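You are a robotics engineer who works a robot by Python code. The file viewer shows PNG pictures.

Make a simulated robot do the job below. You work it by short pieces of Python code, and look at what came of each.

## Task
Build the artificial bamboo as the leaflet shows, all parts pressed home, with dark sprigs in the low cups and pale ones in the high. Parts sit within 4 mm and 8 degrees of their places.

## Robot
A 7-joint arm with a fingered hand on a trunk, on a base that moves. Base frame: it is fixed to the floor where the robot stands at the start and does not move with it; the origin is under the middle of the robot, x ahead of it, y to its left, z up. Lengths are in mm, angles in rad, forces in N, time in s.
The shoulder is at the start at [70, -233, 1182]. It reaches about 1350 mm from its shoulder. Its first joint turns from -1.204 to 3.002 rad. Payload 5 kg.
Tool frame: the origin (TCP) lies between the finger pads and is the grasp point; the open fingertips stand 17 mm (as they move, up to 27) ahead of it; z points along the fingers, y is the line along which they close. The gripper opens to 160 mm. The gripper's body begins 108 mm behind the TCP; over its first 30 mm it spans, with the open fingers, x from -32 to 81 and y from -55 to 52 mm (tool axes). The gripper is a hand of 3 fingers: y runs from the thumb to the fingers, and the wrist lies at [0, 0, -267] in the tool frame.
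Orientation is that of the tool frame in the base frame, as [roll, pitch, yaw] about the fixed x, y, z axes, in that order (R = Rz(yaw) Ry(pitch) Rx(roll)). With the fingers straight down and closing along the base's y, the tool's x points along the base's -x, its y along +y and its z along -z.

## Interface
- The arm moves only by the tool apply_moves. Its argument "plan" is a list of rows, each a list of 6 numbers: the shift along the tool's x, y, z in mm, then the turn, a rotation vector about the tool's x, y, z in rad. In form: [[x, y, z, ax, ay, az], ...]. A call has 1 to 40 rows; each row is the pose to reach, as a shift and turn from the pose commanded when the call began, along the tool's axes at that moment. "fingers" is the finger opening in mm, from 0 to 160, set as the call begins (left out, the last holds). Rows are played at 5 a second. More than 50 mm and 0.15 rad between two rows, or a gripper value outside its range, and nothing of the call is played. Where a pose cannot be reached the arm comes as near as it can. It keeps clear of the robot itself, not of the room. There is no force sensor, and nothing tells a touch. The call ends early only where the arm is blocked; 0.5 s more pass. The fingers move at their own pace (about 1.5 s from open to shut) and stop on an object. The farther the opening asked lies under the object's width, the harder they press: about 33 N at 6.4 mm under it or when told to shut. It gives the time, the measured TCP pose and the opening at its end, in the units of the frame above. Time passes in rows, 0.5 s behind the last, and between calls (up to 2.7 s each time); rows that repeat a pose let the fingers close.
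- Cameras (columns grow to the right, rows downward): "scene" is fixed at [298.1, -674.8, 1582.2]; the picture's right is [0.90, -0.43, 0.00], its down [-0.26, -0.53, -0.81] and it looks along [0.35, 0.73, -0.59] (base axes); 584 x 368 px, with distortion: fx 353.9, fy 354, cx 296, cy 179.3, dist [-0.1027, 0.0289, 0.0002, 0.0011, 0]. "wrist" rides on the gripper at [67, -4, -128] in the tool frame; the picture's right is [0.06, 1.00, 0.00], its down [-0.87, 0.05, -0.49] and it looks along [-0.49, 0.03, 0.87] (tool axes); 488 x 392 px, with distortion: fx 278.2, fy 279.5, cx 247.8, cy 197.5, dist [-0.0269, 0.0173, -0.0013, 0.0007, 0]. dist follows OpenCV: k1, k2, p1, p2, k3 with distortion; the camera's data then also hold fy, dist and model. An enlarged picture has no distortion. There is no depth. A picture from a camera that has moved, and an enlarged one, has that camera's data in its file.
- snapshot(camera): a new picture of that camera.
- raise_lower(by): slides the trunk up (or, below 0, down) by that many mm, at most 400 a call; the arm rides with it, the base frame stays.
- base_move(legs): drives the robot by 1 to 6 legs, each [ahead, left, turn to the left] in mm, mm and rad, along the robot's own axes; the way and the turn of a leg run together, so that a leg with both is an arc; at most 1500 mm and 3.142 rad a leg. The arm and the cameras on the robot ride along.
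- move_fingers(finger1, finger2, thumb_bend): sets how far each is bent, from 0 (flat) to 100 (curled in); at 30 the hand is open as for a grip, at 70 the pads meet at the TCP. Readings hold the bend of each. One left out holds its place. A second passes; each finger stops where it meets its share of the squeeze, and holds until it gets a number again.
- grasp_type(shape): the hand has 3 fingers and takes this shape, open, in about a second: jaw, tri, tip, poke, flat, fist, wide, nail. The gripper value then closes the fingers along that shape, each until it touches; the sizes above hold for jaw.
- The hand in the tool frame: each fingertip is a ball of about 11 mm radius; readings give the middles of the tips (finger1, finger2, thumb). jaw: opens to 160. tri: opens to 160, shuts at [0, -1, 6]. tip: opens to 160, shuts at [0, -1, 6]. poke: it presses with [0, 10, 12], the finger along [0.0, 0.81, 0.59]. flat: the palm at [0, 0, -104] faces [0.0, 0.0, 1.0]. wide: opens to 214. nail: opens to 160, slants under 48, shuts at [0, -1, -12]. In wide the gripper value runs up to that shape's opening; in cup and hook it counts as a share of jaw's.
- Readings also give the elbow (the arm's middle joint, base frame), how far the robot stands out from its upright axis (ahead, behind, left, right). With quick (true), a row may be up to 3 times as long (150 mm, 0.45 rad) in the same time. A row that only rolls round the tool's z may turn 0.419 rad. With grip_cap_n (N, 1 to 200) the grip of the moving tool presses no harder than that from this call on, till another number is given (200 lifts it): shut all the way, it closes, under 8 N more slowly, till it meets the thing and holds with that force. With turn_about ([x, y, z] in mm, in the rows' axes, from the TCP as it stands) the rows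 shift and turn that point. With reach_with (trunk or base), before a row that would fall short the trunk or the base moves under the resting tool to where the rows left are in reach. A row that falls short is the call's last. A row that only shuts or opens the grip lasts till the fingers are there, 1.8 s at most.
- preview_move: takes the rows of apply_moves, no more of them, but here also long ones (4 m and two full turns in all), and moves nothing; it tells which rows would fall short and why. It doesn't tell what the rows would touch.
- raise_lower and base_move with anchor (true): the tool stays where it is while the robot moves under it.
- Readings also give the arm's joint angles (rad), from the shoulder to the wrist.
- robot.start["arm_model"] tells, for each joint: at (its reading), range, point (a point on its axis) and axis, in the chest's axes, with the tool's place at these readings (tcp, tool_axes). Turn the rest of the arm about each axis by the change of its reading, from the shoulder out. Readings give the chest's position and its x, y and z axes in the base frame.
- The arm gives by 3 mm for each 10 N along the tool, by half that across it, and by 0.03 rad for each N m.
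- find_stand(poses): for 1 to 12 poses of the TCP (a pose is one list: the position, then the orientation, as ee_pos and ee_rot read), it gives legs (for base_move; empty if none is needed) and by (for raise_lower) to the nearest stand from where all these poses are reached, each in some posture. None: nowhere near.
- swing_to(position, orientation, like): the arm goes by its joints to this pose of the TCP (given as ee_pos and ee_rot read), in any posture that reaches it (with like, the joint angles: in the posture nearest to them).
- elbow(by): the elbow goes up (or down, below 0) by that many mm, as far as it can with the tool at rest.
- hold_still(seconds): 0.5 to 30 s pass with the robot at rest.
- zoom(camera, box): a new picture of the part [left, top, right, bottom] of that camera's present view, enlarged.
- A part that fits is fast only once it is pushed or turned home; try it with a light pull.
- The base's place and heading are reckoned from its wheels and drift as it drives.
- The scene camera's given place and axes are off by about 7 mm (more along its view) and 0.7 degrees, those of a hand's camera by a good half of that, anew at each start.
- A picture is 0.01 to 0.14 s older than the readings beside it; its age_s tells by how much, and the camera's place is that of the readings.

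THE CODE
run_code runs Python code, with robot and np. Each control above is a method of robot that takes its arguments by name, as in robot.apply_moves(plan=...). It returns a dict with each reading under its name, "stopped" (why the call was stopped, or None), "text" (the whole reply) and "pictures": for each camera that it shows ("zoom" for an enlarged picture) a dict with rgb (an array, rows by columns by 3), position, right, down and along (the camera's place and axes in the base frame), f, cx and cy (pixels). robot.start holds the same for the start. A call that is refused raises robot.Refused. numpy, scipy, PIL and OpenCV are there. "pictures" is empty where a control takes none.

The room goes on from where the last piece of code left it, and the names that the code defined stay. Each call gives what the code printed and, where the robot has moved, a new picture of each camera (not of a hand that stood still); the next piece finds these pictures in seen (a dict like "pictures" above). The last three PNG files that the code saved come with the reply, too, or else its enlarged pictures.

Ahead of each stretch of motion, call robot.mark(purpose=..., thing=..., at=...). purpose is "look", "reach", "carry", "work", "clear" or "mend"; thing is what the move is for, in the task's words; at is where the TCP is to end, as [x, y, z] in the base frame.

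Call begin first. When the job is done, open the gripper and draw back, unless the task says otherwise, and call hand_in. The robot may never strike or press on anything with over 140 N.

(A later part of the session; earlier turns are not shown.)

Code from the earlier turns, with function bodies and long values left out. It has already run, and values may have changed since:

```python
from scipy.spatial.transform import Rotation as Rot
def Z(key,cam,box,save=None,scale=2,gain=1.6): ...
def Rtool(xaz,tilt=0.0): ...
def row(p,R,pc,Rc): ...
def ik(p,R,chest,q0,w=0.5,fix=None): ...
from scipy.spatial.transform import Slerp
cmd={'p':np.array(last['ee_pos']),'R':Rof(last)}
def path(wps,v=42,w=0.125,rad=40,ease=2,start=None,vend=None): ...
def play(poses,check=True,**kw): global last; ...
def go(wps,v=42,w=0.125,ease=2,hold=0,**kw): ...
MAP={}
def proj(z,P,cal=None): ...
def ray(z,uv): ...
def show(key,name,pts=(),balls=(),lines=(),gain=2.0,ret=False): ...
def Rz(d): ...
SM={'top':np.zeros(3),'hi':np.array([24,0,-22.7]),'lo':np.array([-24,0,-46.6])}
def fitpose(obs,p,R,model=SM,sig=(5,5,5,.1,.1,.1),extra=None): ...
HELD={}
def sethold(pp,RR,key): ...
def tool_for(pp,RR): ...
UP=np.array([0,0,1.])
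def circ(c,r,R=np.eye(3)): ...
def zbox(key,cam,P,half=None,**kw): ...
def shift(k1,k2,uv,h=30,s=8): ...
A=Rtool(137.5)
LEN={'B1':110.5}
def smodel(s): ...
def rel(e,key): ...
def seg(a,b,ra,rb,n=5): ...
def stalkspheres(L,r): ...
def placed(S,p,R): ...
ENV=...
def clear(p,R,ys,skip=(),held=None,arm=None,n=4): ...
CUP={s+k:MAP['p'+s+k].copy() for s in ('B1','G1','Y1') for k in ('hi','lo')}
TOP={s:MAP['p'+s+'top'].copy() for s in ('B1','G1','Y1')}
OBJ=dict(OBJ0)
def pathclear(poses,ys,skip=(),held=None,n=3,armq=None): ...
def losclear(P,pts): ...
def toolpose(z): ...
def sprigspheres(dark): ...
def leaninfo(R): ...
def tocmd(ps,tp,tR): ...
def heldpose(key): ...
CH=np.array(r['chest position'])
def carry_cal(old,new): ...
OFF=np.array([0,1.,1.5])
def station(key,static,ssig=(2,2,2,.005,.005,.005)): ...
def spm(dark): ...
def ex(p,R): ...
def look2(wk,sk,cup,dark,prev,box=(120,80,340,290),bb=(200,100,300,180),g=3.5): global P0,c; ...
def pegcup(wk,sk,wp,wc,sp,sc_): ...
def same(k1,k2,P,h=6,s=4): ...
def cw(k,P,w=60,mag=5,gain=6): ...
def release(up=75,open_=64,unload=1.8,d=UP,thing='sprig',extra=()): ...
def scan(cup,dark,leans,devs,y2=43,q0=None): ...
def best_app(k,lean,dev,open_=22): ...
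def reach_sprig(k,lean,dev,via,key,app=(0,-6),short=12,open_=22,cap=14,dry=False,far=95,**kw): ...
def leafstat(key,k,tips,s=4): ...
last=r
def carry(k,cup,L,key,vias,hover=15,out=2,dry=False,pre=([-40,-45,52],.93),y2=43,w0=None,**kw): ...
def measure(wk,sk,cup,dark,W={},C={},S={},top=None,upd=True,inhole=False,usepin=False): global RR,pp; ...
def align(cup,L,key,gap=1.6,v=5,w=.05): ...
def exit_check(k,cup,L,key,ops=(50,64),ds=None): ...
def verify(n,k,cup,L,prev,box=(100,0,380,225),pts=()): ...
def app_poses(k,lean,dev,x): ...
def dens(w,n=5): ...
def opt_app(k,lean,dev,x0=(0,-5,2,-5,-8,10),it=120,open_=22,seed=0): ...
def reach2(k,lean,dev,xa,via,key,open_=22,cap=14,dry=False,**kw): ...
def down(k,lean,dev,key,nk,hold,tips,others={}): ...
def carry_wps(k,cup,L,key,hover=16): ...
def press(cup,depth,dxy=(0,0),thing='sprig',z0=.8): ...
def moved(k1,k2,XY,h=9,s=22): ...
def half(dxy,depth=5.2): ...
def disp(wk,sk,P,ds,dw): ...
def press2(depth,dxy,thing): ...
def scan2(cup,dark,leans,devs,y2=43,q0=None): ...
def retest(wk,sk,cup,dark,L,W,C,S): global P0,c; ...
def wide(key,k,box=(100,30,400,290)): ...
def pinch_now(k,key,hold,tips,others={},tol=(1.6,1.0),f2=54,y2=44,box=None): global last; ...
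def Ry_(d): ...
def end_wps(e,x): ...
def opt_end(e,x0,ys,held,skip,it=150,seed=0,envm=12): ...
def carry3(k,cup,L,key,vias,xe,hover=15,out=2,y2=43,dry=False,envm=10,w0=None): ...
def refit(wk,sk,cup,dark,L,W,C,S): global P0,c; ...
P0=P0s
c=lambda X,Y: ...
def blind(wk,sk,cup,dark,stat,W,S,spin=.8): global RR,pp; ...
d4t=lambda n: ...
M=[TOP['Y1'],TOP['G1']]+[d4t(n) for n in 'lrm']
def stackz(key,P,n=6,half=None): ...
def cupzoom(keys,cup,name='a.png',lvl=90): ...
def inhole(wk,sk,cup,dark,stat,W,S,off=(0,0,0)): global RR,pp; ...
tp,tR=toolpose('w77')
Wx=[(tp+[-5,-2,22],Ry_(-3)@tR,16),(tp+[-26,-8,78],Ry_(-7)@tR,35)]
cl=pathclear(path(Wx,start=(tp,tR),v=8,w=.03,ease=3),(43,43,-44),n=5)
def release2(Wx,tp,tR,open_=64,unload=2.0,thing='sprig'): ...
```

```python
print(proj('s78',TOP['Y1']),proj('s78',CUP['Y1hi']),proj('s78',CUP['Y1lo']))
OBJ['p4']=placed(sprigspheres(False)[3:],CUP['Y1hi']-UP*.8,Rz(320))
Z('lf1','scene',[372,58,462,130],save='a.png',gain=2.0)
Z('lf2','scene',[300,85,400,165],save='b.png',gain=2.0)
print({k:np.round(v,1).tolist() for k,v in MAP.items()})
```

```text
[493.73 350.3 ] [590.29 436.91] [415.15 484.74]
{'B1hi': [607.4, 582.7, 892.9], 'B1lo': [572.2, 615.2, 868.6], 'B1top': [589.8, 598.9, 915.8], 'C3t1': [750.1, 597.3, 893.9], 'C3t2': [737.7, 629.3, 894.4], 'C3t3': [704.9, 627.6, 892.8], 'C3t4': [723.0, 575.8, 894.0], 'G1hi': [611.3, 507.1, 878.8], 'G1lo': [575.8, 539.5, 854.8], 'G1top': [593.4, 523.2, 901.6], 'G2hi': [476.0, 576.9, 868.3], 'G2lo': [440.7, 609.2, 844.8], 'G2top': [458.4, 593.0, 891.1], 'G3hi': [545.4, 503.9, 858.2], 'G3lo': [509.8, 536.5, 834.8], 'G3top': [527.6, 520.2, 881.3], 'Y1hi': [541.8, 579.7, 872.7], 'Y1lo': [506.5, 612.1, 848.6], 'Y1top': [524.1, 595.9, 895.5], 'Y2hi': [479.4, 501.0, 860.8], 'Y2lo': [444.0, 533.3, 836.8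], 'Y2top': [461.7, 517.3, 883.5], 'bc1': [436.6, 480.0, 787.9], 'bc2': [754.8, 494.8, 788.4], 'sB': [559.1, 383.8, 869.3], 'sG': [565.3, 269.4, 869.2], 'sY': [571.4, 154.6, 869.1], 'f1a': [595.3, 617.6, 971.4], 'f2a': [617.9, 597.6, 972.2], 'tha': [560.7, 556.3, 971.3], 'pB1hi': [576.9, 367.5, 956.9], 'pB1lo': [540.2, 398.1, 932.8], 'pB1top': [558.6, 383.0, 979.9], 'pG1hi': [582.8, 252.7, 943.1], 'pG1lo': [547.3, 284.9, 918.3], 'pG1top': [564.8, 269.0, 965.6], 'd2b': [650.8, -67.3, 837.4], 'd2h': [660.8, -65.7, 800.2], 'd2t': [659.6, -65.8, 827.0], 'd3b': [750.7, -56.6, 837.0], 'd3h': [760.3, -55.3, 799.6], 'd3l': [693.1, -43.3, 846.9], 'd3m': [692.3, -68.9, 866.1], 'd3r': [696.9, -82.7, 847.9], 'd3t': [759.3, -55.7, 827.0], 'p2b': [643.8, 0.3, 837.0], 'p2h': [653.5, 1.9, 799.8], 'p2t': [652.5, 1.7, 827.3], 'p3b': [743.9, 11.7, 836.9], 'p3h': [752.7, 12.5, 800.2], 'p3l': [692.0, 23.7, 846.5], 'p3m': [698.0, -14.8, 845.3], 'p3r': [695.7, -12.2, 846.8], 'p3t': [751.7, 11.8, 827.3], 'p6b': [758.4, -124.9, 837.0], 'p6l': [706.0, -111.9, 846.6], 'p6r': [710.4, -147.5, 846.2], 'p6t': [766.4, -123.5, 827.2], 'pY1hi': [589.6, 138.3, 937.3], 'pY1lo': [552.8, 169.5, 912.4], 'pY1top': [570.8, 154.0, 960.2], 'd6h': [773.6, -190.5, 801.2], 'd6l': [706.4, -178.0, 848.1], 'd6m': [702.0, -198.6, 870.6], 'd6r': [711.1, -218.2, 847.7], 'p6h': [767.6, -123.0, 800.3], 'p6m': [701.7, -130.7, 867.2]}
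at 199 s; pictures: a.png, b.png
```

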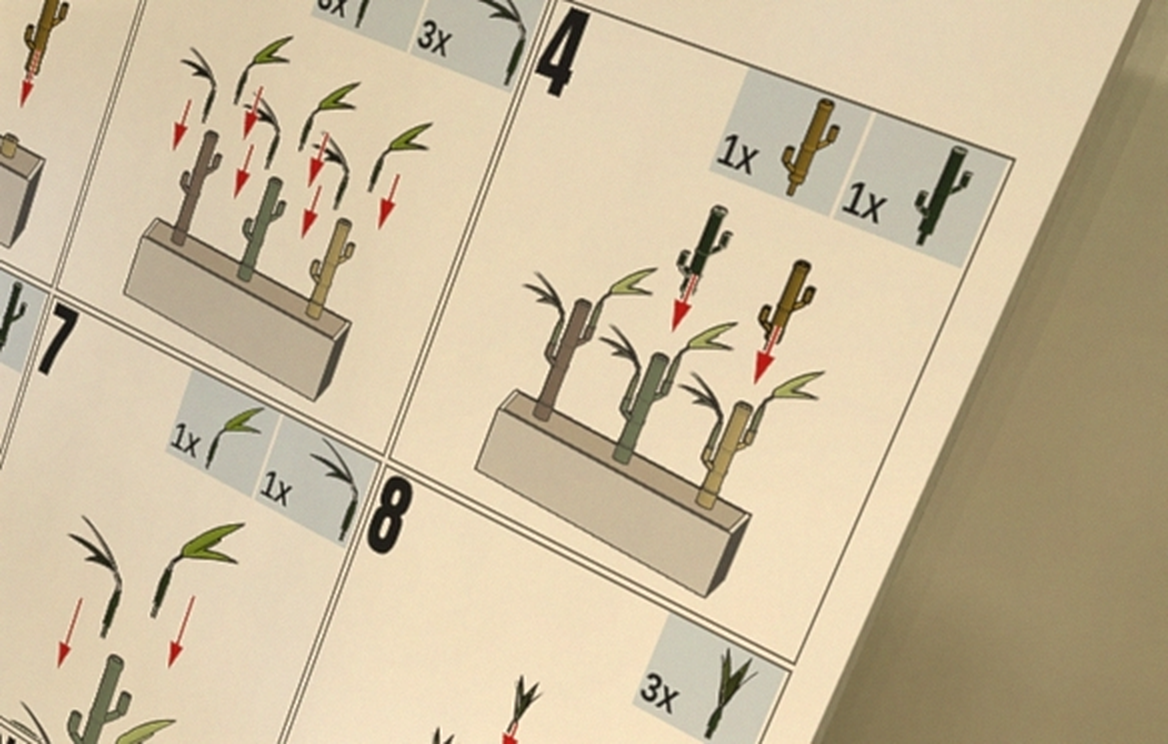

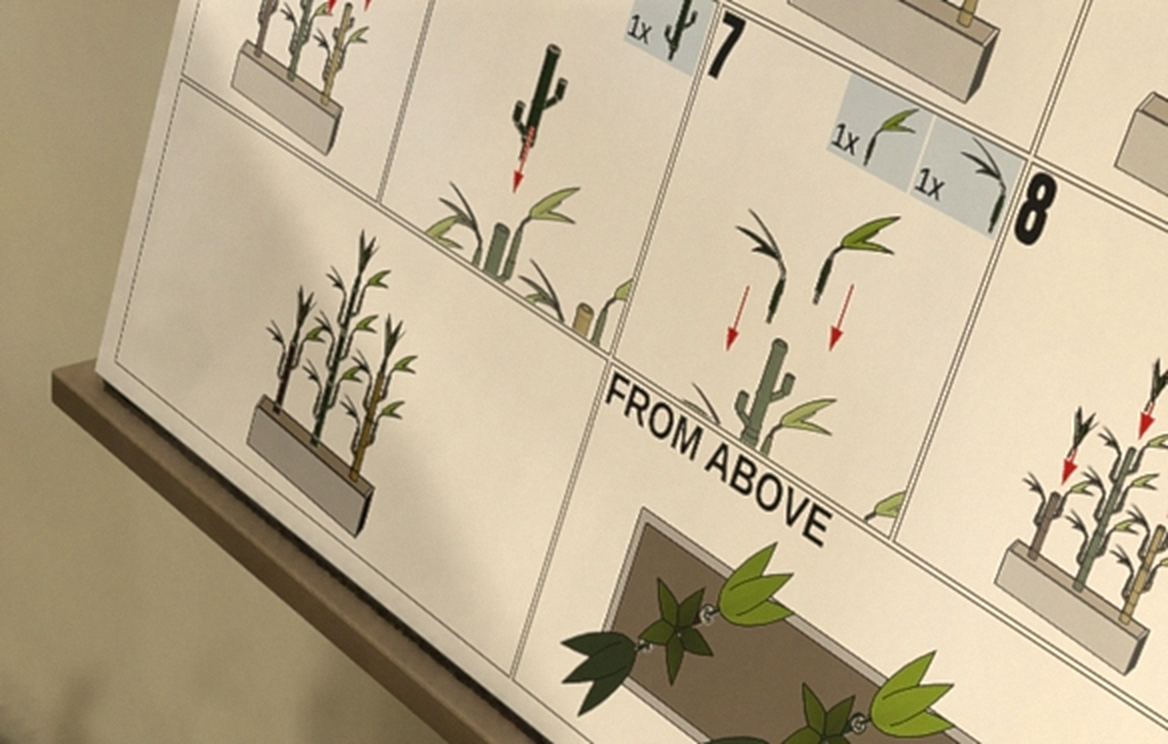

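```python
print(A.round(2),LEN,[k for k in OBJ])
for k in ('G2','Y2','G3'): print(k,OBJ[k][15],OBJ[k][0])
SPT=np.array([7.5,0,5.2])
def stalk_pose(top,xaz,lean,depth=10):
    R=Rtool(xaz,lean);return np.array(top)-UP*depth-R@SPT,R
q0=np.array(last['joint angles'])
saved={k:OBJ.pop(k) for k in ('G2','Y2','G3')}
loose={k:placed(stalkspheres(LEN[k],r),MAP[k+'top'],Rz(-42.5)) for k,r in (('G2',7.7),('Y2',7.8),('G3',6.6))}
OBJ.update(loose)
for s,base in (('Y2','Y1'),('G2','G1')):
    for xaz in (200,230,260,290):
        for nm,top in (('pick',MAP[s+'top']),('place',TOP[base]+UP*LEN[s])):
            p,R=stalk_pose(top,xaz,8);q,e,pts=ik(p,R,CH,q0,w=1)
            print(s,xaz,nm,q.round(2),round(e,1),clear(p,R,(27,41,-28),arm=pts,n=2),'los',round(losclear(top-UP*LEN[s],pts)),round(losclear(top-UP*20,pts)))
```

```text
[[-0.74  0.68  0.  ]
 [ 0.68  0.74  0.  ]
 [ 0.    0.   -1.  ]] {'B1': 110.5, 'G1': np.float64(96.25210291307769), 'Y1': np.float64(90.10313476045201), 'G2': np.float64(86.05819847700616), 'Y2': np.float64(78.6207119913405), 'G3': np.float64(76.22824110415547)} ['p1', 'p2', 'p3', 'd1', 'd2', 'd3', 'p4', 'p5', 'p6', 'd4', 'd5', 'd6', 'B1', 'G1', 'Y1', 'G2', 'Y2', 'G3']
G2 [458.33 592.86 886.38   8.3 ] [458.33 592.86 790.94   7.7 ]
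Y2 [461.69 517.18 878.75   8.4 ] [461.69 517.18 790.81   7.8 ]
G3 [527.5  520.06 877.17   7.2 ] [527.5  520.06 790.91   6.6 ]
Y2 200 pick [ 2.3   0.   -1.71  1.82 -1.22  0.54  1.54] 0.0 [(-4.5, 'f2', 'G2'), (3.5, 'th', 'Y2')] los 74 52
Y2 200 place [ 2.57  0.5  -2.02  1.82 -1.36  0.75  0.89] 0.0 [(30.9, 'th', 'p4'), (35.4, 'f2', 'p5')] los 133 126
Y2 230 pick [ 2.3   0.04 -1.72  1.83 -1.15  0.55  1.04] 0.0 [(4.2, 'th', 'Y2'), (6.2, 'th', 'd6')] los 63 43
Y2 230 place [ 2.57  0.52 -2.03  1.81 -1.31  0.8   0.38] 0.0 [(27.9, 'th', 'shelf'), (30.9, 'th', 'p4')] los 129 121
Y2 260 pick [ 2.29  0.05 -1.74  1.82 -1.09  0.6   0.52] 0.0 [(9.2, 'f1', 'Y2'), (9.6, 'th', 'Y2')] los 57 37
Y2 260 place [ 2.58  0.51 -2.08  1.78 -1.29  0.88 -0.16] 0.0 [(22.6, 'th', 'shelf'), (38.4, 'th', 'p4')] los 132 123
Y2 290 pick [ 2.31  0.05 -1.78  1.8  -1.04  0.69 -0.01] 0.0 [(-17.7, 'cam', 'd6'), (9.2, 'f1', 'Y2')] los 62 42
Y2 290 place [ 2.61  0.46 -2.15  1.74 -1.27  0.97 -0.72] 0.0 [(41.2, 'th', 'p5'), (47.3, 'th', 'shelf')] los 149 137
G2 200 pick [ 2.29 -0.13 -1.68  1.66 -1.26  0.55  1.52] 0.0 [(3.5, 'th', 'G2'), (9.3, 'f1', 'G2')] los 77 53
G2 200 place [ 2.52  0.34 -1.91  1.74 -1.36  0.76  1.01] 0.0 [(35.5, 'f2', 'p6'), (37.1, 'th', 'p5')] los 123 109
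G2 230 pick [ 2.28 -0.09 -1.69  1.68 -1.19  0.57  1.02] 0.0 [(4.2, 'th', 'G2'), (9.3, 'f1', 'G2')] los 66 42
G2 230 place [ 2.52  0.37 -1.92  1.73 -1.31  0.81  0.51] 0.0 [(37.6, 'th', 'p5'), (51.6, 'f2', 'p6')] los 114 102
G2 260 pick [ 2.28 -0.08 -1.71  1.68 -1.12  0.62  0.51] 0.0 [(9.3, 'f1', 'G2'), (9.7, 'th', 'G2')] los 61 37
G2 260 place [ 2.53  0.36 -1.95  1.71 -1.27  0.89 -0.02] 0.0 [(44.9, 'th', 'p5'), (49.2, 'th', 'p6')] los 117 104
G2 290 pick [ 2.3  -0.08 -1.75  1.65 -1.07  0.71 -0.02] 0.0 [(9.3, 'f1', 'G2'), (9.7, 'th', 'G2')] los 66 42
G2 290 place [ 2.55  0.33 -2.03  1.68 -1.24  0.99 -0.58] 0.0 [(41.3, 'th', 'p6'), (54.9, 'th', 'p5')] los 136 121
at 199 s; pictures: none, as the robot has not moved
```

```python
for xaz in (240,250,260,270):
    for lean in (4,8):
        p,R=stalk_pose(MAP['Y2top'],xaz,lean);print(xaz,lean,clear(p,R,(27,41,-28),n=3,skip=('Y2',)),clear(p,R,(27,41,-28),n=6)[:1])
Z('s_lo','scene',[176,128,276,191],save='a.png',gain=3)
show('s_lo','a.png',pts=[MAP[s+k] for s in ('G2','Y2','G3') for k in ('top','hi','lo')],gain=3)
```

```text
240 4 [(14.4, 'th', 'd6'), (17.7, 'th', 'G3'), (20.2, 'palm', 'd6')] [(6.0, 'th', 'Y2')]
240 8 [(9.9, 'th', 'd6'), (13.4, 'palm', 'd6'), (18.5, 'th', 'G3')] [(6.4, 'th', 'Y2')]
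250 4 [(14.1, 'th', 'G3'), (22.2, 'th', 'd6'), (22.9, 'palm', 'd6')] [(8.8, 'th', 'Y2')]
250 8 [(14.7, 'palm', 'd6'), (15.0, 'th', 'G3'), (16.4, 'th', 'd6')] [(9.1, 'th', 'Y2')]
260 4 [(12.4, 'th', 'G3'), (18.5, 'cam', 'd6'), (26.2, 'palm', 'd6')] [(9.2, 'f1', 'Y2')]
260 8 [(12.9, 'th', 'G3'), (16.9, 'palm', 'd6'), (17.9, 'cam', 'd6')] [(9.2, 'f1', 'Y2')]
270 4 [(6.5, 'cam', 'd6'), (12.9, 'th', 'G3'), (29.7, 'palm', 'd6')] [(6.5, 'cam', 'd6')]
270 8 [(8.0, 'cam', 'd6'), (13.0, 'th', 'G3'), (20.0, 'palm', 'd6')] [(8.0, 'cam', 'd6')]
at 199 s; pictures: a.png
```

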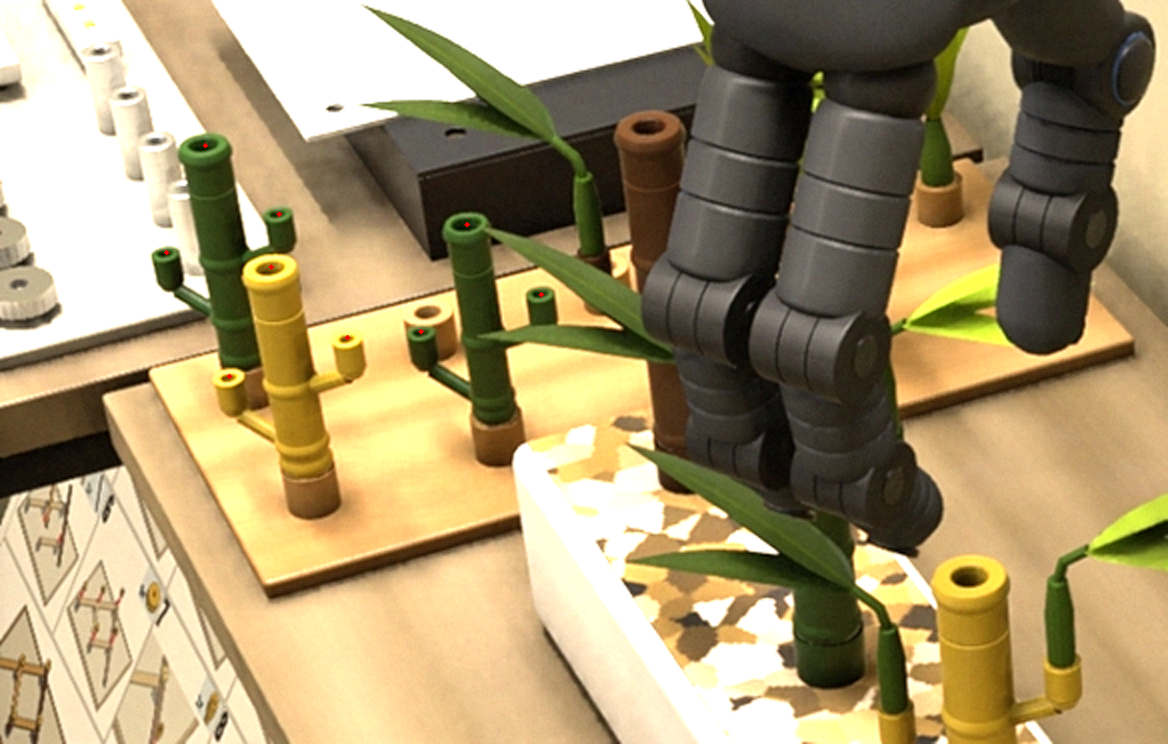

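```python
def reach_st(s,xaz,lean,via,key,name,short=14,open_=32,cap=30,dry=False,top_off=(0,0)):
    p,R=stalk_pose(MAP[s+'top'],xaz,lean);sl=Slerp([0,1],Rot.from_matrix([cmd['R'],R]))
    w=[(np.array(v,float),sl(f).as_matrix() if np.isscalar(f) else f) for v,f in via]+[(p+[top_off[0],top_off[1],110],R),(p+UP*50,R,35),(p+UP*short,R,20)]
    st_=(cmd['p']+OFF,cmd['R']);ps=path(w,start=st_);y=11+open_/2
    cl=pathclear(path(w,start=st_,v=15,w=.05,ease=5)[3:],(y,y,-y-1),n=6,armq=np.array(last['joint angles']));print(len(ps),cl)
    if dry or cl[0][0]<5 or any(e in ENV and d<10 for d,h,e in cl): print('DRY',robot.preview_move(plan=[row(a-OFF,b,cmd['p'],cmd['R']) for a,b in ps])['text'].split('\n')[0]);return False
    robot.mark(purpose='reach',thing=name,at=list(p))
    play([(a-OFF,b) for a,b in ps],fingers=open_,grip_cap_n=cap)
    see_st(s,key);return True
def see_st(s,key,box=(170,70,330,240),gain=2.6):
    Z(key,'wrist',list(box));show(key,'a.png',pts=[MAP[s+k] for k in SM],lines=[circ(MAP[s+'top']-UP*LEN[s],8.5,np.eye(3))],gain=gain);print({k:proj(key,MAP[s+k]).round().tolist() for k in SM})
reach_st('Y2',255,5,[((520,230,1068),.4),((450,430,1055),.9)],'w80','thin yellow stalk',top_off=(-4,0))
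```

```text
17 [(10.2, 'f1', 'Y2'), (11.3, 'th', 'Y2'), (14.8, 'th', 'd6'), (17.7, 'f2', 'Y2'), (19.8, 'th', 'G3'), (26.5, 'palm', 'd6')]
t 202.5 n 17 ee [463.1, 525.2, 894.9] err [-0.5  2.1  3. ] [-0.18 -0.16 -0.04] gap 31.9 tips [[15.5, 25.5, 6.0], [-14.9, 25.8, 5.8], [-0.5, -27.7, 4.7]] q [ 2.34  0.02 -1.74  1.78 -1.14  0.66  0.57] stop None
{'top': [492.0, 472.0], 'hi': [328.0, 294.0], 'lo': [624.0, 391.0]}
at 202 s; pictures: scene, wrist, a.png
```

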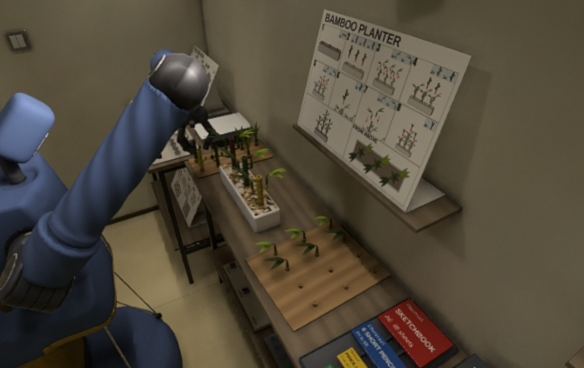

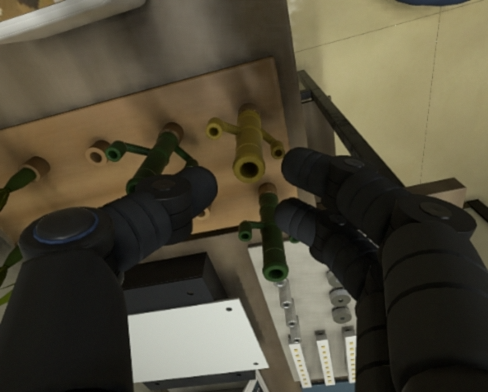

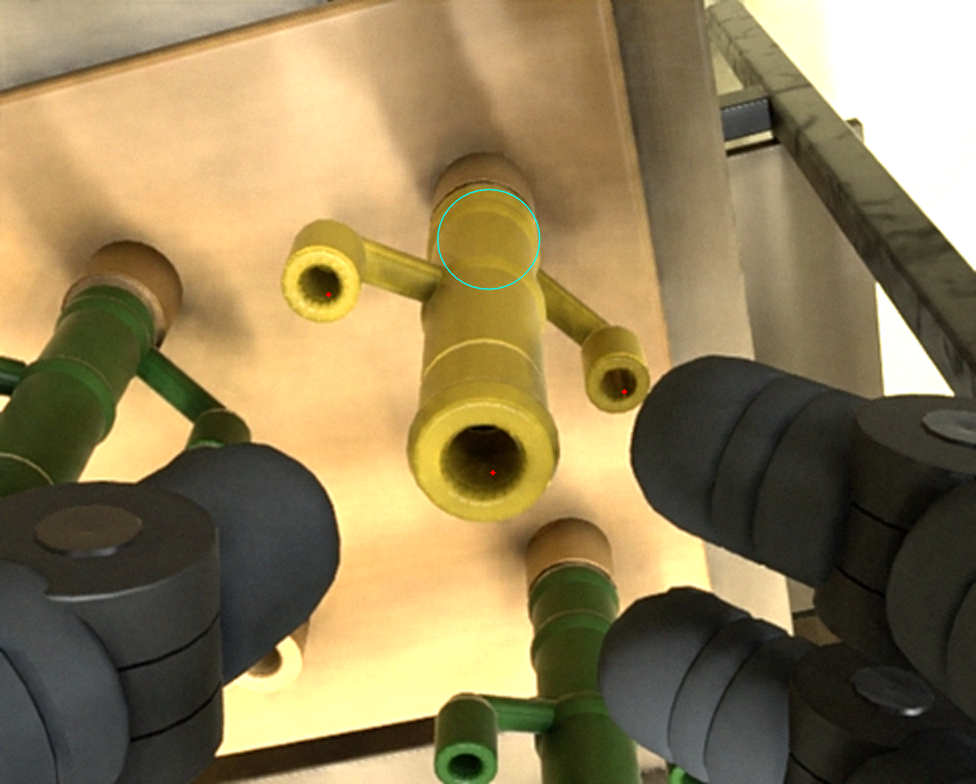

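```python
def st_station(s,key,**uv): station(key,[(key,MAP[s+k],u,1.5) for k,u in uv.items()],ssig=(1.8,1.8,1.8,.002,.002,.002))
st_station('Y2','w80',top=(483,464),hi=(320,285),lo=(618,384))
p,R=stalk_pose(MAP['Y2top'],255,5);pc,Rc=rel((p,R),'w80');print(pc-cmd['p'])
go([(pc,Rc,8)],ease=1)
see_st('Y2','w81')
```

```text
cam [-0.8   1.2   0.12] [ 0.02 -0.01  0.01] [0.5, -0.3, -0.3, 0.2, -0.2, 0.2]
[ -0.42  -2.13 -13.24]
t 203.5 n 3 ee [462.5, 522.4, 879.8] err [-0.6  1.4  1.2] [ 0.04 -0.47  0.16] gap 31.9 tips [[15.5, 25.5, 6.0], [-14.9, 25.8, 5.8], [-0.5, -27.7, 4.7]] q [ 2.32  0.02 -1.74  1.81 -1.13  0.63  0.59] stop None
{'top': [479.0, 551.0], 'hi': [306.0, 355.0], 'lo': [620.0, 445.0]}
at 204 s; pictures: scene, wrist, a.png
```

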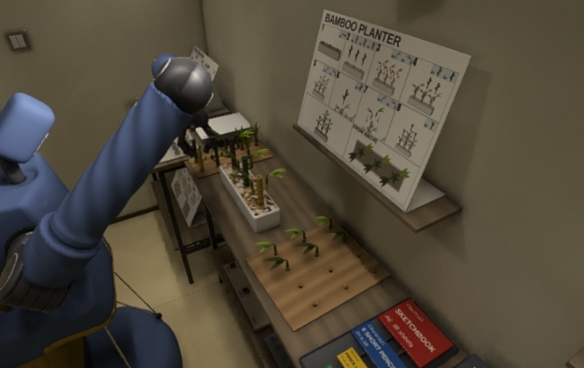

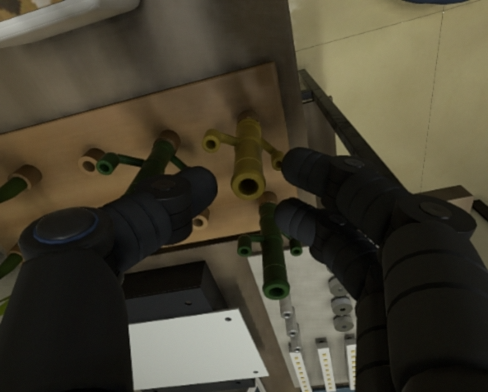

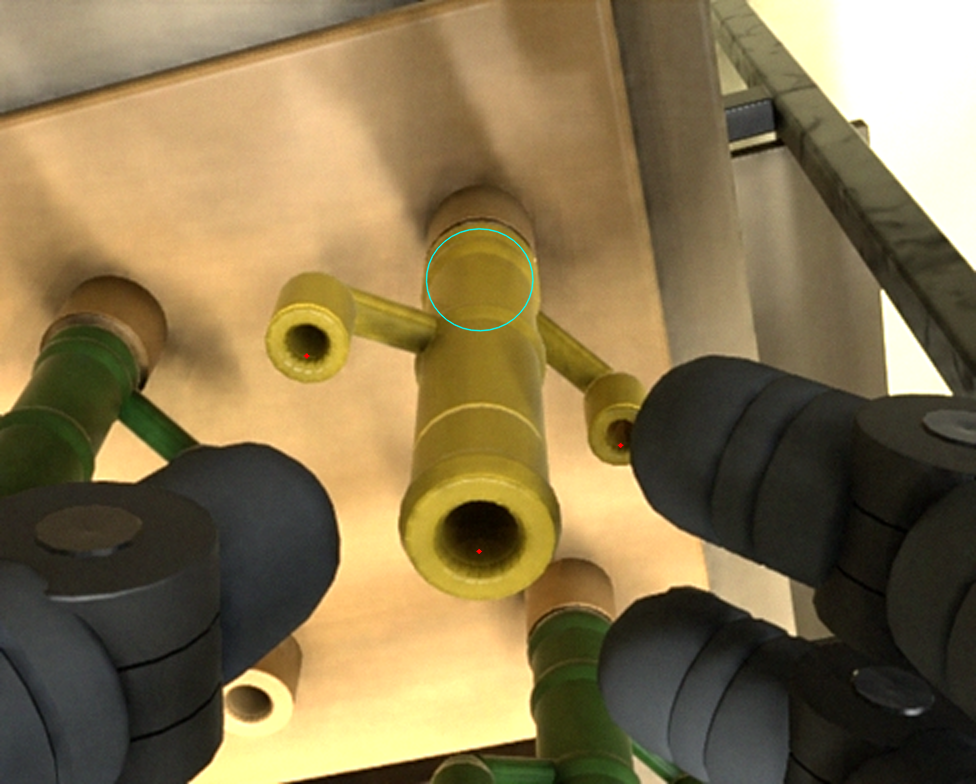

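```python
st_station('Y2','w81',top=(480,539),hi=(307,344),lo=(621,436))
def st_in_tool(s,key):
    tp,tR=toolpose(key);t=tR.T@(MAP[s+'top']-tp);a=tR.T@UP;k=(5.2-t[2])/a[2];g=t+a*k;print('axis at tip level',g,'depth',round(-k,1));return g
g=st_in_tool('Y2','w81')
ft=np.array(last['fingertips']);tp,tR=toolpose('w81');print([proj('w81',tp+tR@f).round() for f in ft])
```

```text
cam [0.35 1.09 0.58] [ 0.01 -0.    0.01] [-0.1, 0.1, 0.0, 0.1, 0.1, -0.2]
axis at tip level [ 6.96 -0.37  5.2 ] depth 8.7
[array([713., 440.]), array([677., 666.]), array([242., 544.])]
at 204 s; pictures: none, as the robot has not moved
```

```python
r=robot.move_fingers(finger1=78,thumb_bend=69.5);last=r;print(r['bend'],r['fingertips'])
see_st('Y2','w82');carry_cal('w81','w82')
zbox('s82','scene',MAP['Y2top']-UP*35,save='b.png',gain=3)
```

```text
[70.0, 62.0, 70.0] [[14.9, 14.3, 1.6], [-14.9, 25.8, 5.8], [0.1, -14.4, 5.0]]
{'top': [481.0, 555.0], 'hi': [309.0, 358.0], 'lo': [623.0, 447.0]}
at 205 s; pictures: scene, wrist, a.png, b.png
```

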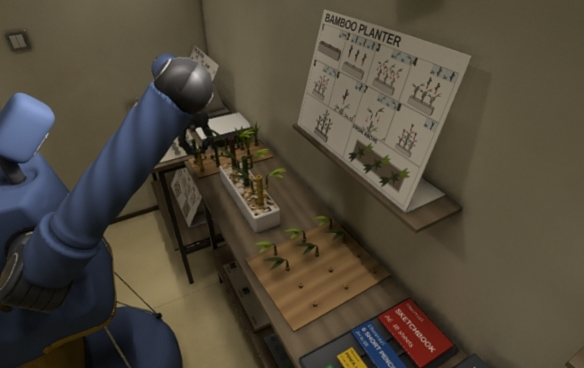

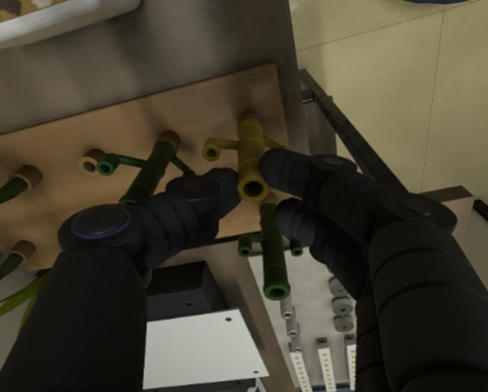

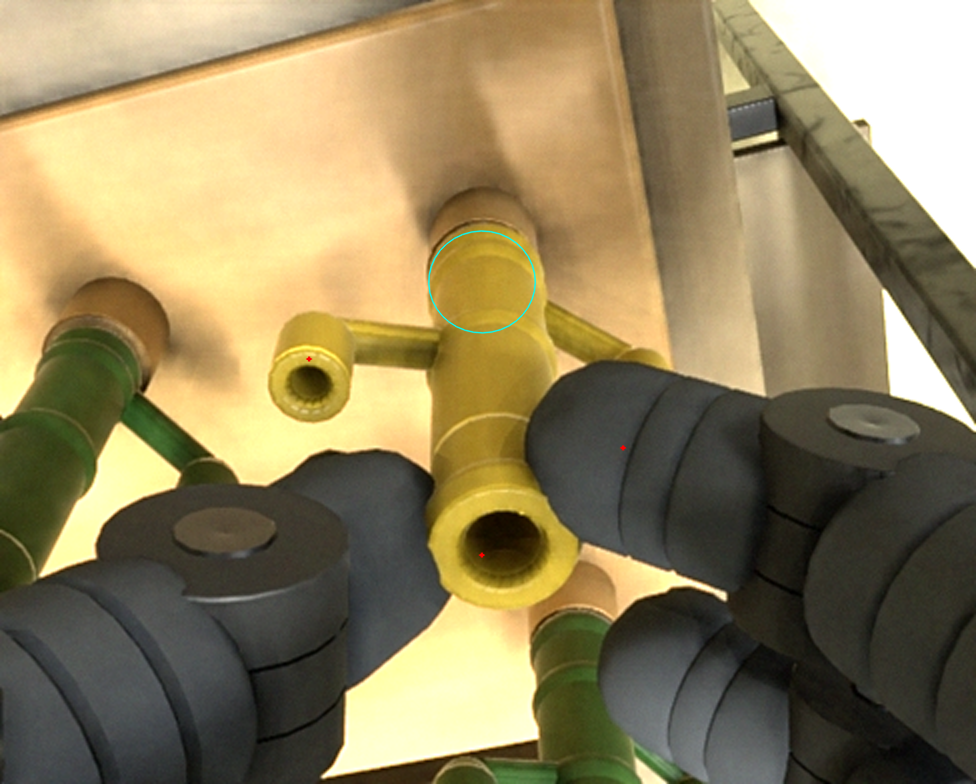

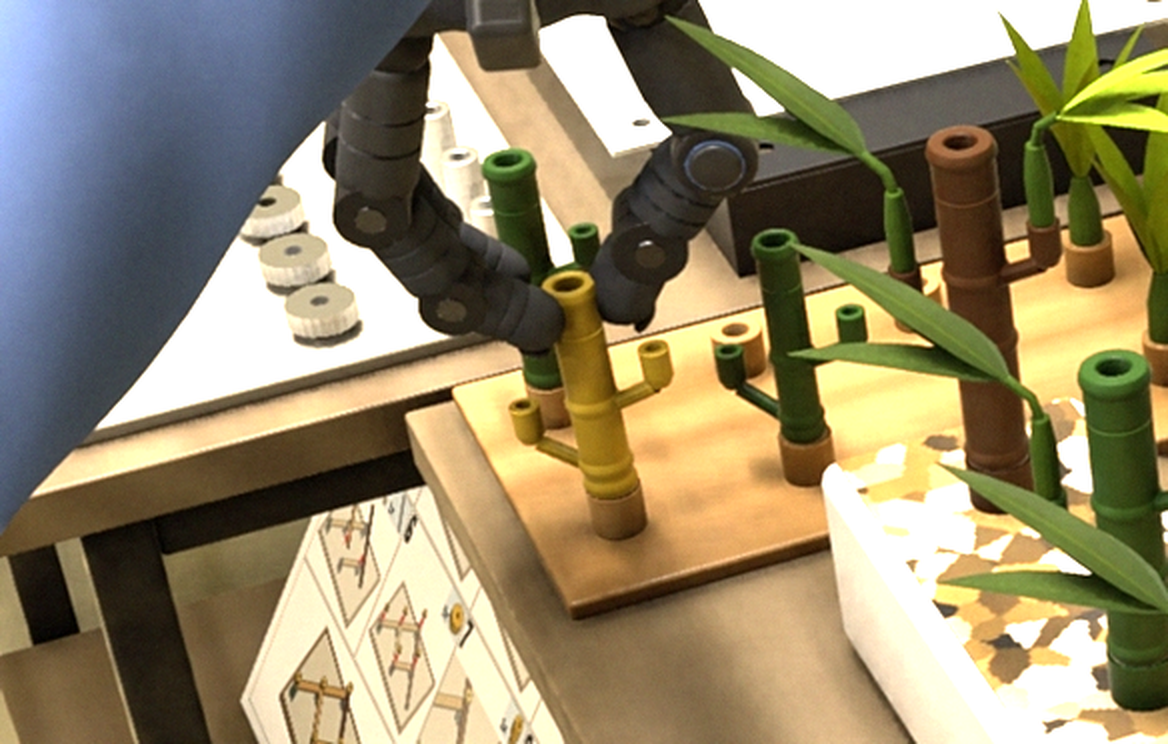

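```python
def transfer(k1,k2,pts,h=18):
    st=[]
    for P in pts:
        u=proj(k1,P);s=shift(k1,k2,u,h,10)
        if s and s[1]>.9: st.append((k2,P,u+s[0],1))
    print(len(st));station(k2,st,ssig=(1.8,1.8,1.8,.002,.002,.002))
transfer('w81','w82',[MAP['G3top']-UP*(LEN['G3']+6),MAP['Y2top']-UP*(LEN['Y2']+14)+[-3,-9,0],MAP['G2top']-UP*60])
b=MAP['Y2top']-UP*(LEN['Y2']+4)
pp,RR=fitpose([('w82','top',(504,548)),('w82','hi',(309,384)),('s82','top',(568,284),1.2),('s82','hi',(653,347),1.2),('s82','lo',(521,405),1.2)],MAP['Y2top'],Rz(-32),sig=(5,5,5,.1,.1,.3),extra=lambda p,R:(p-R[:,2]*(LEN['Y2']+4)-b)/np.array([.6,.6,.8]))
sethold(pp,RR,'w82');print(HELD)
def st_held(s,r): return placed(np.vstack([stalkspheres(LEN[s],r),seg((0,0,-LEN[s]-8),(0,0,-LEN[s]),4,4,2)]),HELD['p'],HELD['R'])
def carry_st(s,base,key,vias,name,r,yaw=-42,hover=12,dry=False,y2=26,lift=(0,0,0),pre=(-22,0,62)):
    tp,tR=toolpose(key);up=tR@HELD['R'][:,2];e=tool_for(TOP[base]+UP*(LEN[s]+11+hover),Rz(yaw))
    sl=Slerp([0,1],Rot.from_matrix([tR,e[1]]));Rs=lambda f:sl(f).as_matrix()
    W=[(tp+up*17,tR,9),(tp+UP*70+lift,tR,35)]+[(np.array(v,float),Rs(f)) for v,f in vias]+[(e[0]+pre,e[1]),(e[0]+UP*24,e[1],25),(e[0],e[1],14)]
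    ps=path(W,start=(tp,tR));pd=path(W,start=(tp,tR),v=15,w=.05,ease=5)
    cl=pathclear(pd[2:],(14,y2,-14),skip=(s,),held=st_held(s,r),n=8,armq=np.array(last['joint angles']));print(len(ps),cl,e[0],leaninfo(e[1]))
    pc=tocmd(ps,tp,tR)
    if dry or cl[0][0]<4 or any(en in ENV and d<10 and h!='held' for d,h,en in cl): print('DRY',robot.preview_move(plan=[row(a,b,cmd['p'],cmd['R']) for a,b in pc])['text'].split('\n')[0]);return False
    robot.mark(purpose='carry',thing=name,at=list(e[0]-UP*(11+hover)));play(pc);return True
carry_st('Y2','Y1','w82',[((432,490,1030),.1),((430,330,1130),.5),((470,200,1150),.9)],'thin yellow stalk',7.9,yaw=-41.5,dry=True,lift=(-3,0,0),pre=(-22,-6,62))
```

```text
2
cam [ 0.75  1.41 -0.57] [ 0.02 -0.01  0.01] [0.2, 0.0, -0.2, 0.0]
fit [459.78 517.95 883.55] tilt [-0.76  0.74] yaw -30.9 sd [0.15 0.3  0.33] [0.38 0.31 0.57] res [ 0.4 -0.6  0.7  0.7  0.9  0.2  0.3 -0.1  1.8 -1.  -1.4 -0.8  0. ]
{'p': array([ 6.15,  2.27, -5.03]), 'R': array([[ 0.27, -0.96, -0.1 ],
       [-0.96, -0.28,  0.01],
       [-0.04,  0.09, -0.99]])}
22 [(5.6, 'held', 'Y1'), (13.0, 'th', 'shelf'), (15.4, 'held', 'table'), (20.2, 'held', 'p4'), (20.7, 'th', 'd6'), (24.7, 'palm', 'd6'), (27.7, 'cam', 'd6'), (29.9, 'th', 'G3')] [ 575.85  158.83 1056.61] (6, 251)
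DRY every row is in reach
at 205 s; pictures: scene, wrist
```

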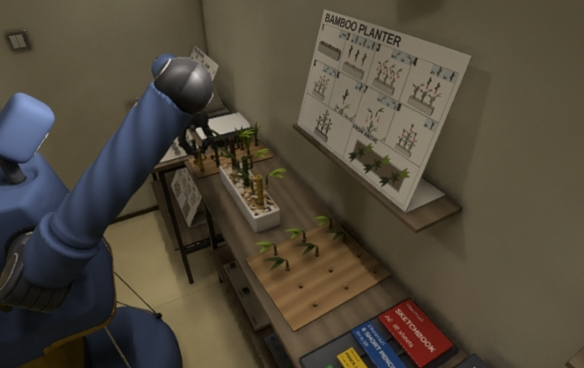

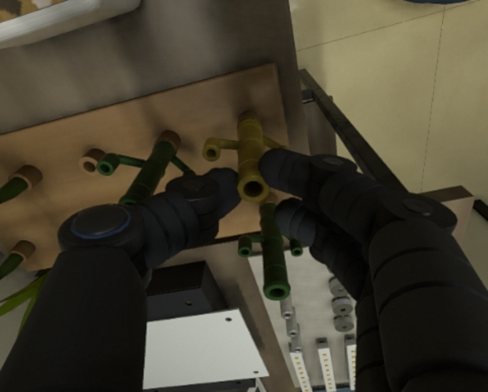

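```python
p,R=tool_for(TOP['Y1']+UP*LEN['Y2'],Rz(-41.5));print(clear(p,R,(14,26,-14),skip=('Y2',),n=2),clear(p,R,(27,27,-28),skip=('Y2',),n=2))
def look_st(s,base,n,prev=None,gain=3.0,box=(170,70,330,240),bb=(205,85,295,165)):
    wk,sk='w%d'%n,'s%d'%n
    Z(wk,'wrist',list(box));Z(wk+'b','wrist',list(bb));zbox(sk,'scene',TOP[base]+UP*45)
    if prev: carry_cal(prev,wk)
    pp,RR=heldpose(wk);m=smodel(s);print('pred peg-top',pp+RR@m['peg']-TOP[base],np.degrees(RR[:2,2]))
    for k in (wk,wk+'b',sk): print(k,{n_:proj(k,pp+RR@m[n_]).round().tolist() for n_ in ('top','hi','lo','peg','base')},'sock',proj(k,TOP[base]).round())
    show(sk,'a.png',pts=[pp+RR@m[k] for k in ('top','lo','hi','peg')]+[TOP[base]],gain=gain)
    show(wk,'b.png',pts=[pp+RR@m[k] for k in ('top','hi','lo')],gain=gain-.3)
    show(wk+'b','c.png',lines=[circ(TOP[base],9.2,np.eye(3))],gain=gain-.3)
if carry_st('Y2','Y1','w82',[((432,490,1030),.1),((430,330,1125),.5),((470,200,1140),.9)],'thin yellow stalk',7.9,yaw=-41.5,lift=(-3,0,0),pre=(-26,0,58)):
    look_st('Y2','Y1',83)
```

```text
[(22.4, 'th', 'shelf'), (39.2, 'th', 'p4')] [(18.3, 'th', 'shelf'), (32.0, 'th', 'p4')]
21 [(5.6, 'held', 'Y1'), (13.0, 'th', 'shelf'), (15.4, 'held', 'table'), (20.2, 'held', 'p4'), (20.7, 'th', 'd6'), (24.7, 'palm', 'd6'), (27.7, 'cam', 'd6'), (29.9, 'th', 'G3')] [ 575.85  158.83 1056.61] (6, 251)
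t 210.1 n 21 ee [574.3, 156.7, 1057.8] err [-1.   0.6  1.7] [ 0.1  -0.3  -0.06] gap 16.6 tips [[14.9, 14.3, 1.6], [-14.9, 25.8, 5.8], [0.4, -12.5, 5.1]] q [ 2.67  0.44 -2.16  1.75 -1.26  0.94  0.08] stop None
pred peg-top [-1.36 -2.21 12.33] [ 0.19 -0.04]
w83 {'top': [505.0, 547.0], 'hi': [310.0, 385.0], 'lo': [653.0, 411.0], 'peg': [488.0, 246.0], 'base': [490.0, 271.0]} sock [484. 234.]
w83b {'top': [523.0, 1014.0], 'hi': [109.0, 670.0], 'lo': [839.0, 726.0], 'peg': [489.0, 373.0], 'base': [492.0, 427.0]} sock [480. 348.]
s83 {'top': [573.0, 179.0], 'hi': [673.0, 276.0], 'lo': [492.0, 329.0], 'peg': [594.0, 489.0], 'base': [592.0, 453.0]} sock [599. 524.]
at 210 s; pictures: scene, wrist, a.png, b.png, c.png
```

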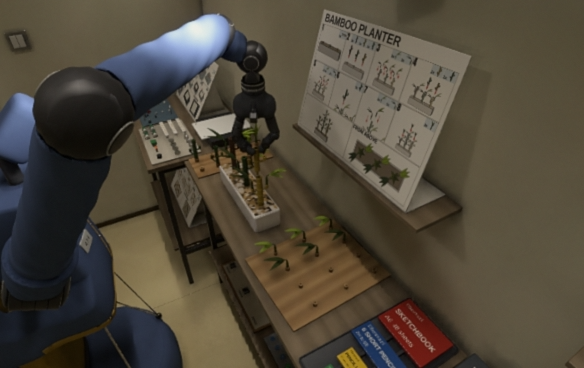

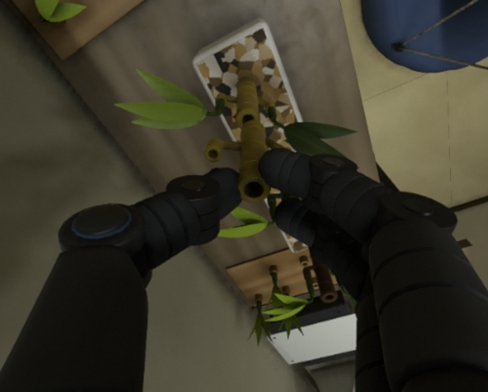

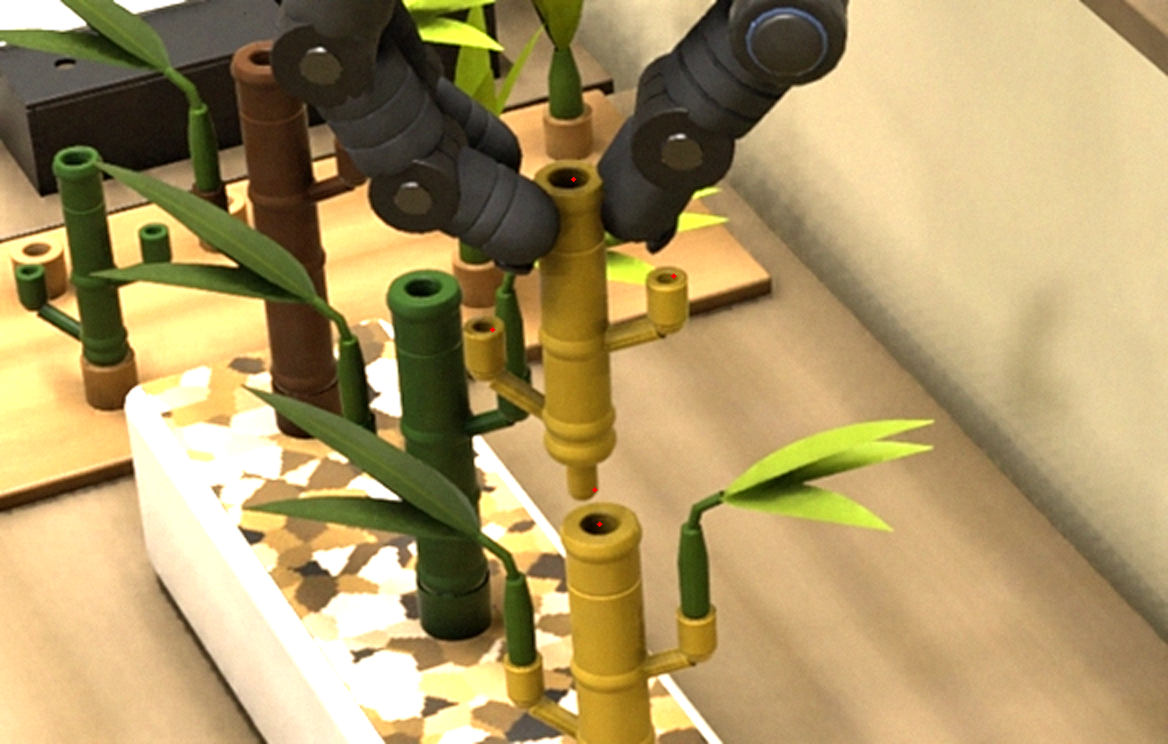

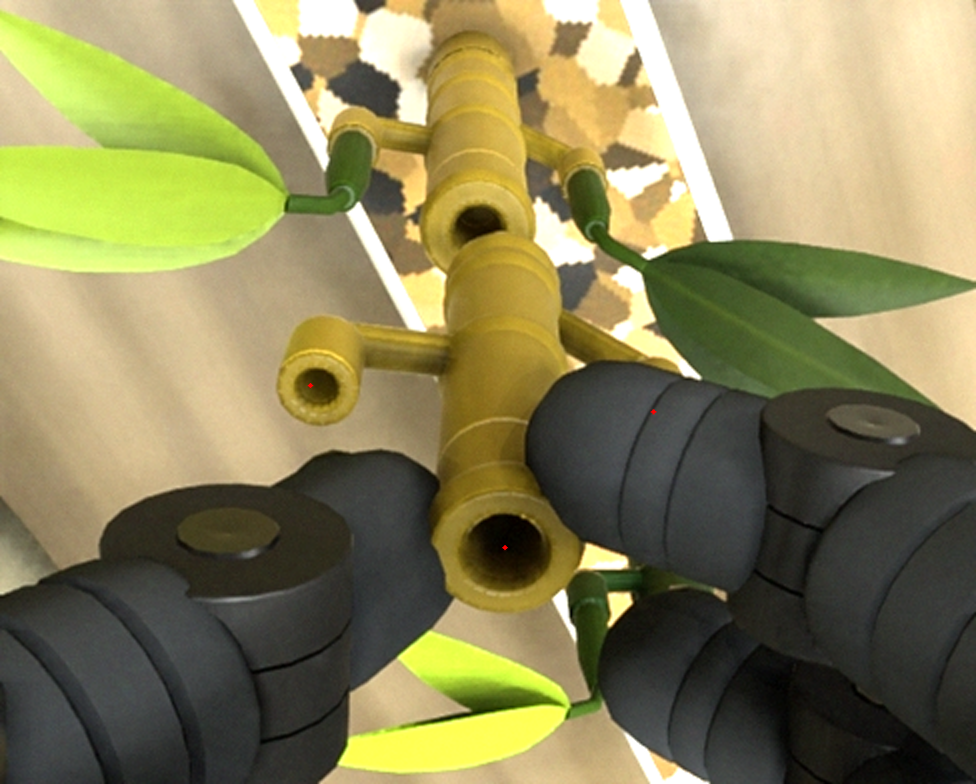

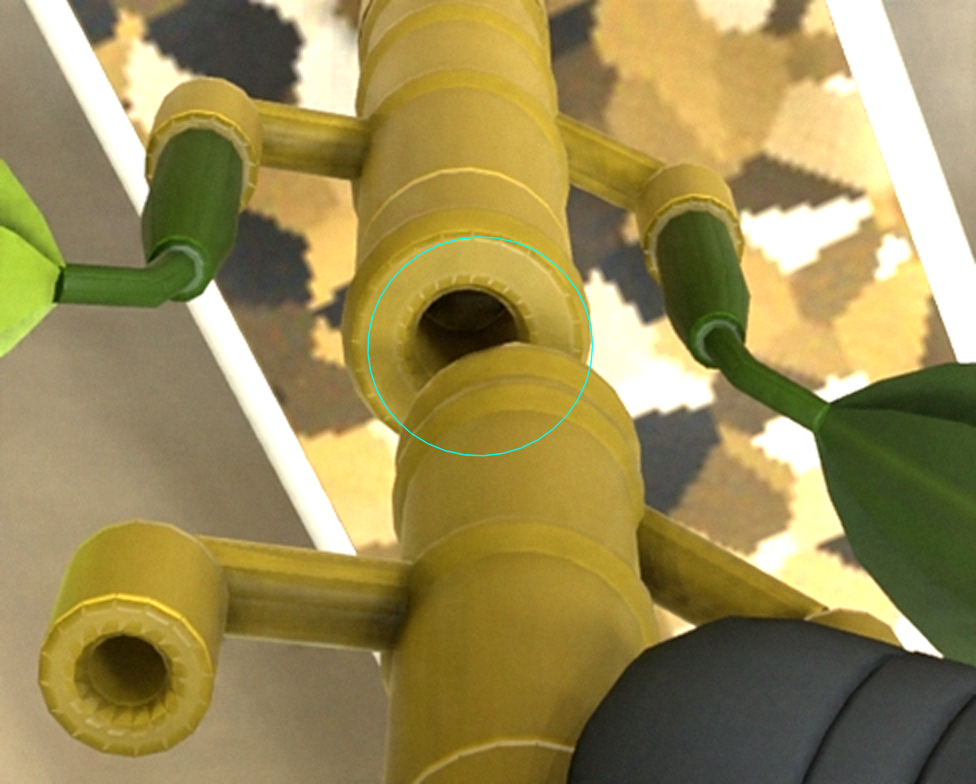

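```python
def ring_res(key,uvs,C,N,r):
    out=[]
    for uv in uvs:
        o,d=ray(key,uv);X=o+d*((C-o)@N)/(d@N);out.append(np.linalg.norm(X-C)-r)
    return np.array(out)
def fit_st(s,base,n,stat,W,S,ring=(),rr=9.0,rh=2.5,insock=False):
    global pp,RR
    wk,sk='w%d'%n,'s%d'%n
    if stat: station(wk,stat,ssig=(1.5,1.5,1.5,.002,.002,.002))
    m=smodel(s);obs=[(wk,k,u,1.5) for k,u in W.items()]+[(sk,k,u,1.0) for k,u in S.items()]
    def ex(p,R):
        e=list(ring_res(wk+'b',ring,p-R[:,2]*(LEN[s]-rh),R[:,2],rr)/.3)
        if insock: e+=list((p-R[:,2]*(LEN[s]+8)-TOP[base])[:2]/.5)
        return np.array(e)
    p0_,R0_=heldpose(wk)
    pp,RR=fitpose(obs,p0_,R0_,m,sig=(5,5,5,.15,.15,.3),extra=ex);sethold(pp,RR,wk)
    print('peg-sock',pp+RR@m['peg']-TOP[base],'base-sock',pp+RR@m['base']-TOP[base],'top',(pp-TOP[base])[:2])
tt=lambda cup,L,dark:CUP[cup]-UP*.8+UP*27.1
fit_st('Y2','Y1',83,[('w83b',TOP['Y1'],(468,340),2),('w83b',tt('Y1hi',0,0),(178,269),5),('w83b',tt('Y1lo',0,0),(717,339),5)],dict(top=(505,553),hi=(318,386)),dict(top=(568,179),hi=(666,276),lo=(483,327),peg=(582,491)),ring=[(520,342),(440,371),(596,372),(403,425),(634,425)])
print(proj('s83',TOP['Y1']))
```

```text
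cam [-0.68  0.62  0.67] [ 0.03  0.02 -0.01] [-0.1, 0.3, -0.1, -1.1, 0.6, 0.5]
fit [ 569.82  154.27 1059.87] tilt [ 1.41 -0.56] yaw -42.4 sd [0.14 0.24 0.23] [0.19 0.15 0.45] res [ 0.4 -0.6  1.4  1.9  0.9 -0.   0.2  2.   1.1 -0.5 -0.1 -2.1 -0.9 -1.  -1.2 -0.5 -0.1]
peg-sock [-3.39  1.35 10.88] base-sock [-3.12  1.24 21.88] top [-1.18  0.47]
[599.16 523.78]
at 210 s; pictures: none, as the robot has not moved
```

```python
def align_st(s,base,key,yaw=-41.5,gap=2.2):
    e=tool_for(TOP[base]+UP*(LEN[s]+11+gap),Rz(yaw));pc,Rc=rel(e,key);print('move',pc-cmd['p'],np.degrees(Rot.from_matrix(Rc@cmd['R'].T).as_rotvec()))
    go([(pc,Rc,5)],w=.03,ease=1)
align_st('Y2','Y1','w83')
look_st('Y2','Y1',84,prev='w83')
```

```text
move [ 1.19 -0.43 -8.57] [-0.55 -1.42  0.86]
t 211.5 n 3 ee [575.6, 156.9, 1048.9] err [-0.9  1.2  1.4] [ 0.07 -0.25 -0.16] gap 16.6 tips [[14.9, 14.3, 1.6], [-14.9, 25.8, 5.8], [0.4, -12.5, 5.1]] q [ 2.66  0.45 -2.16  1.77 -1.25  0.9   0.09] stop None
pred peg-top [-0.11  0.81  3.44] [0.11 0.09]
w84 {'top': [506.0, 552.0], 'hi': [320.0, 389.0], 'lo': [658.0, 421.0], 'peg': [501.0, 253.0], 'base': [502.0, 279.0]} sock [499. 242.]
w84b {'top': [525.0, 1025.0], 'hi': [131.0, 678.0], 'lo': [850.0, 746.0], 'peg': [517.0, 389.0], 'base': [517.0, 443.0]} sock [511. 365.]
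s84 {'top': [575.0, 204.0], 'hi': [675.0, 299.0], 'lo': [495.0, 352.0], 'peg': [597.0, 511.0], 'base': [594.0, 475.0]} sock [599. 524.]
at 212 s; pictures: scene, wrist, a.png, b.png, c.png
```

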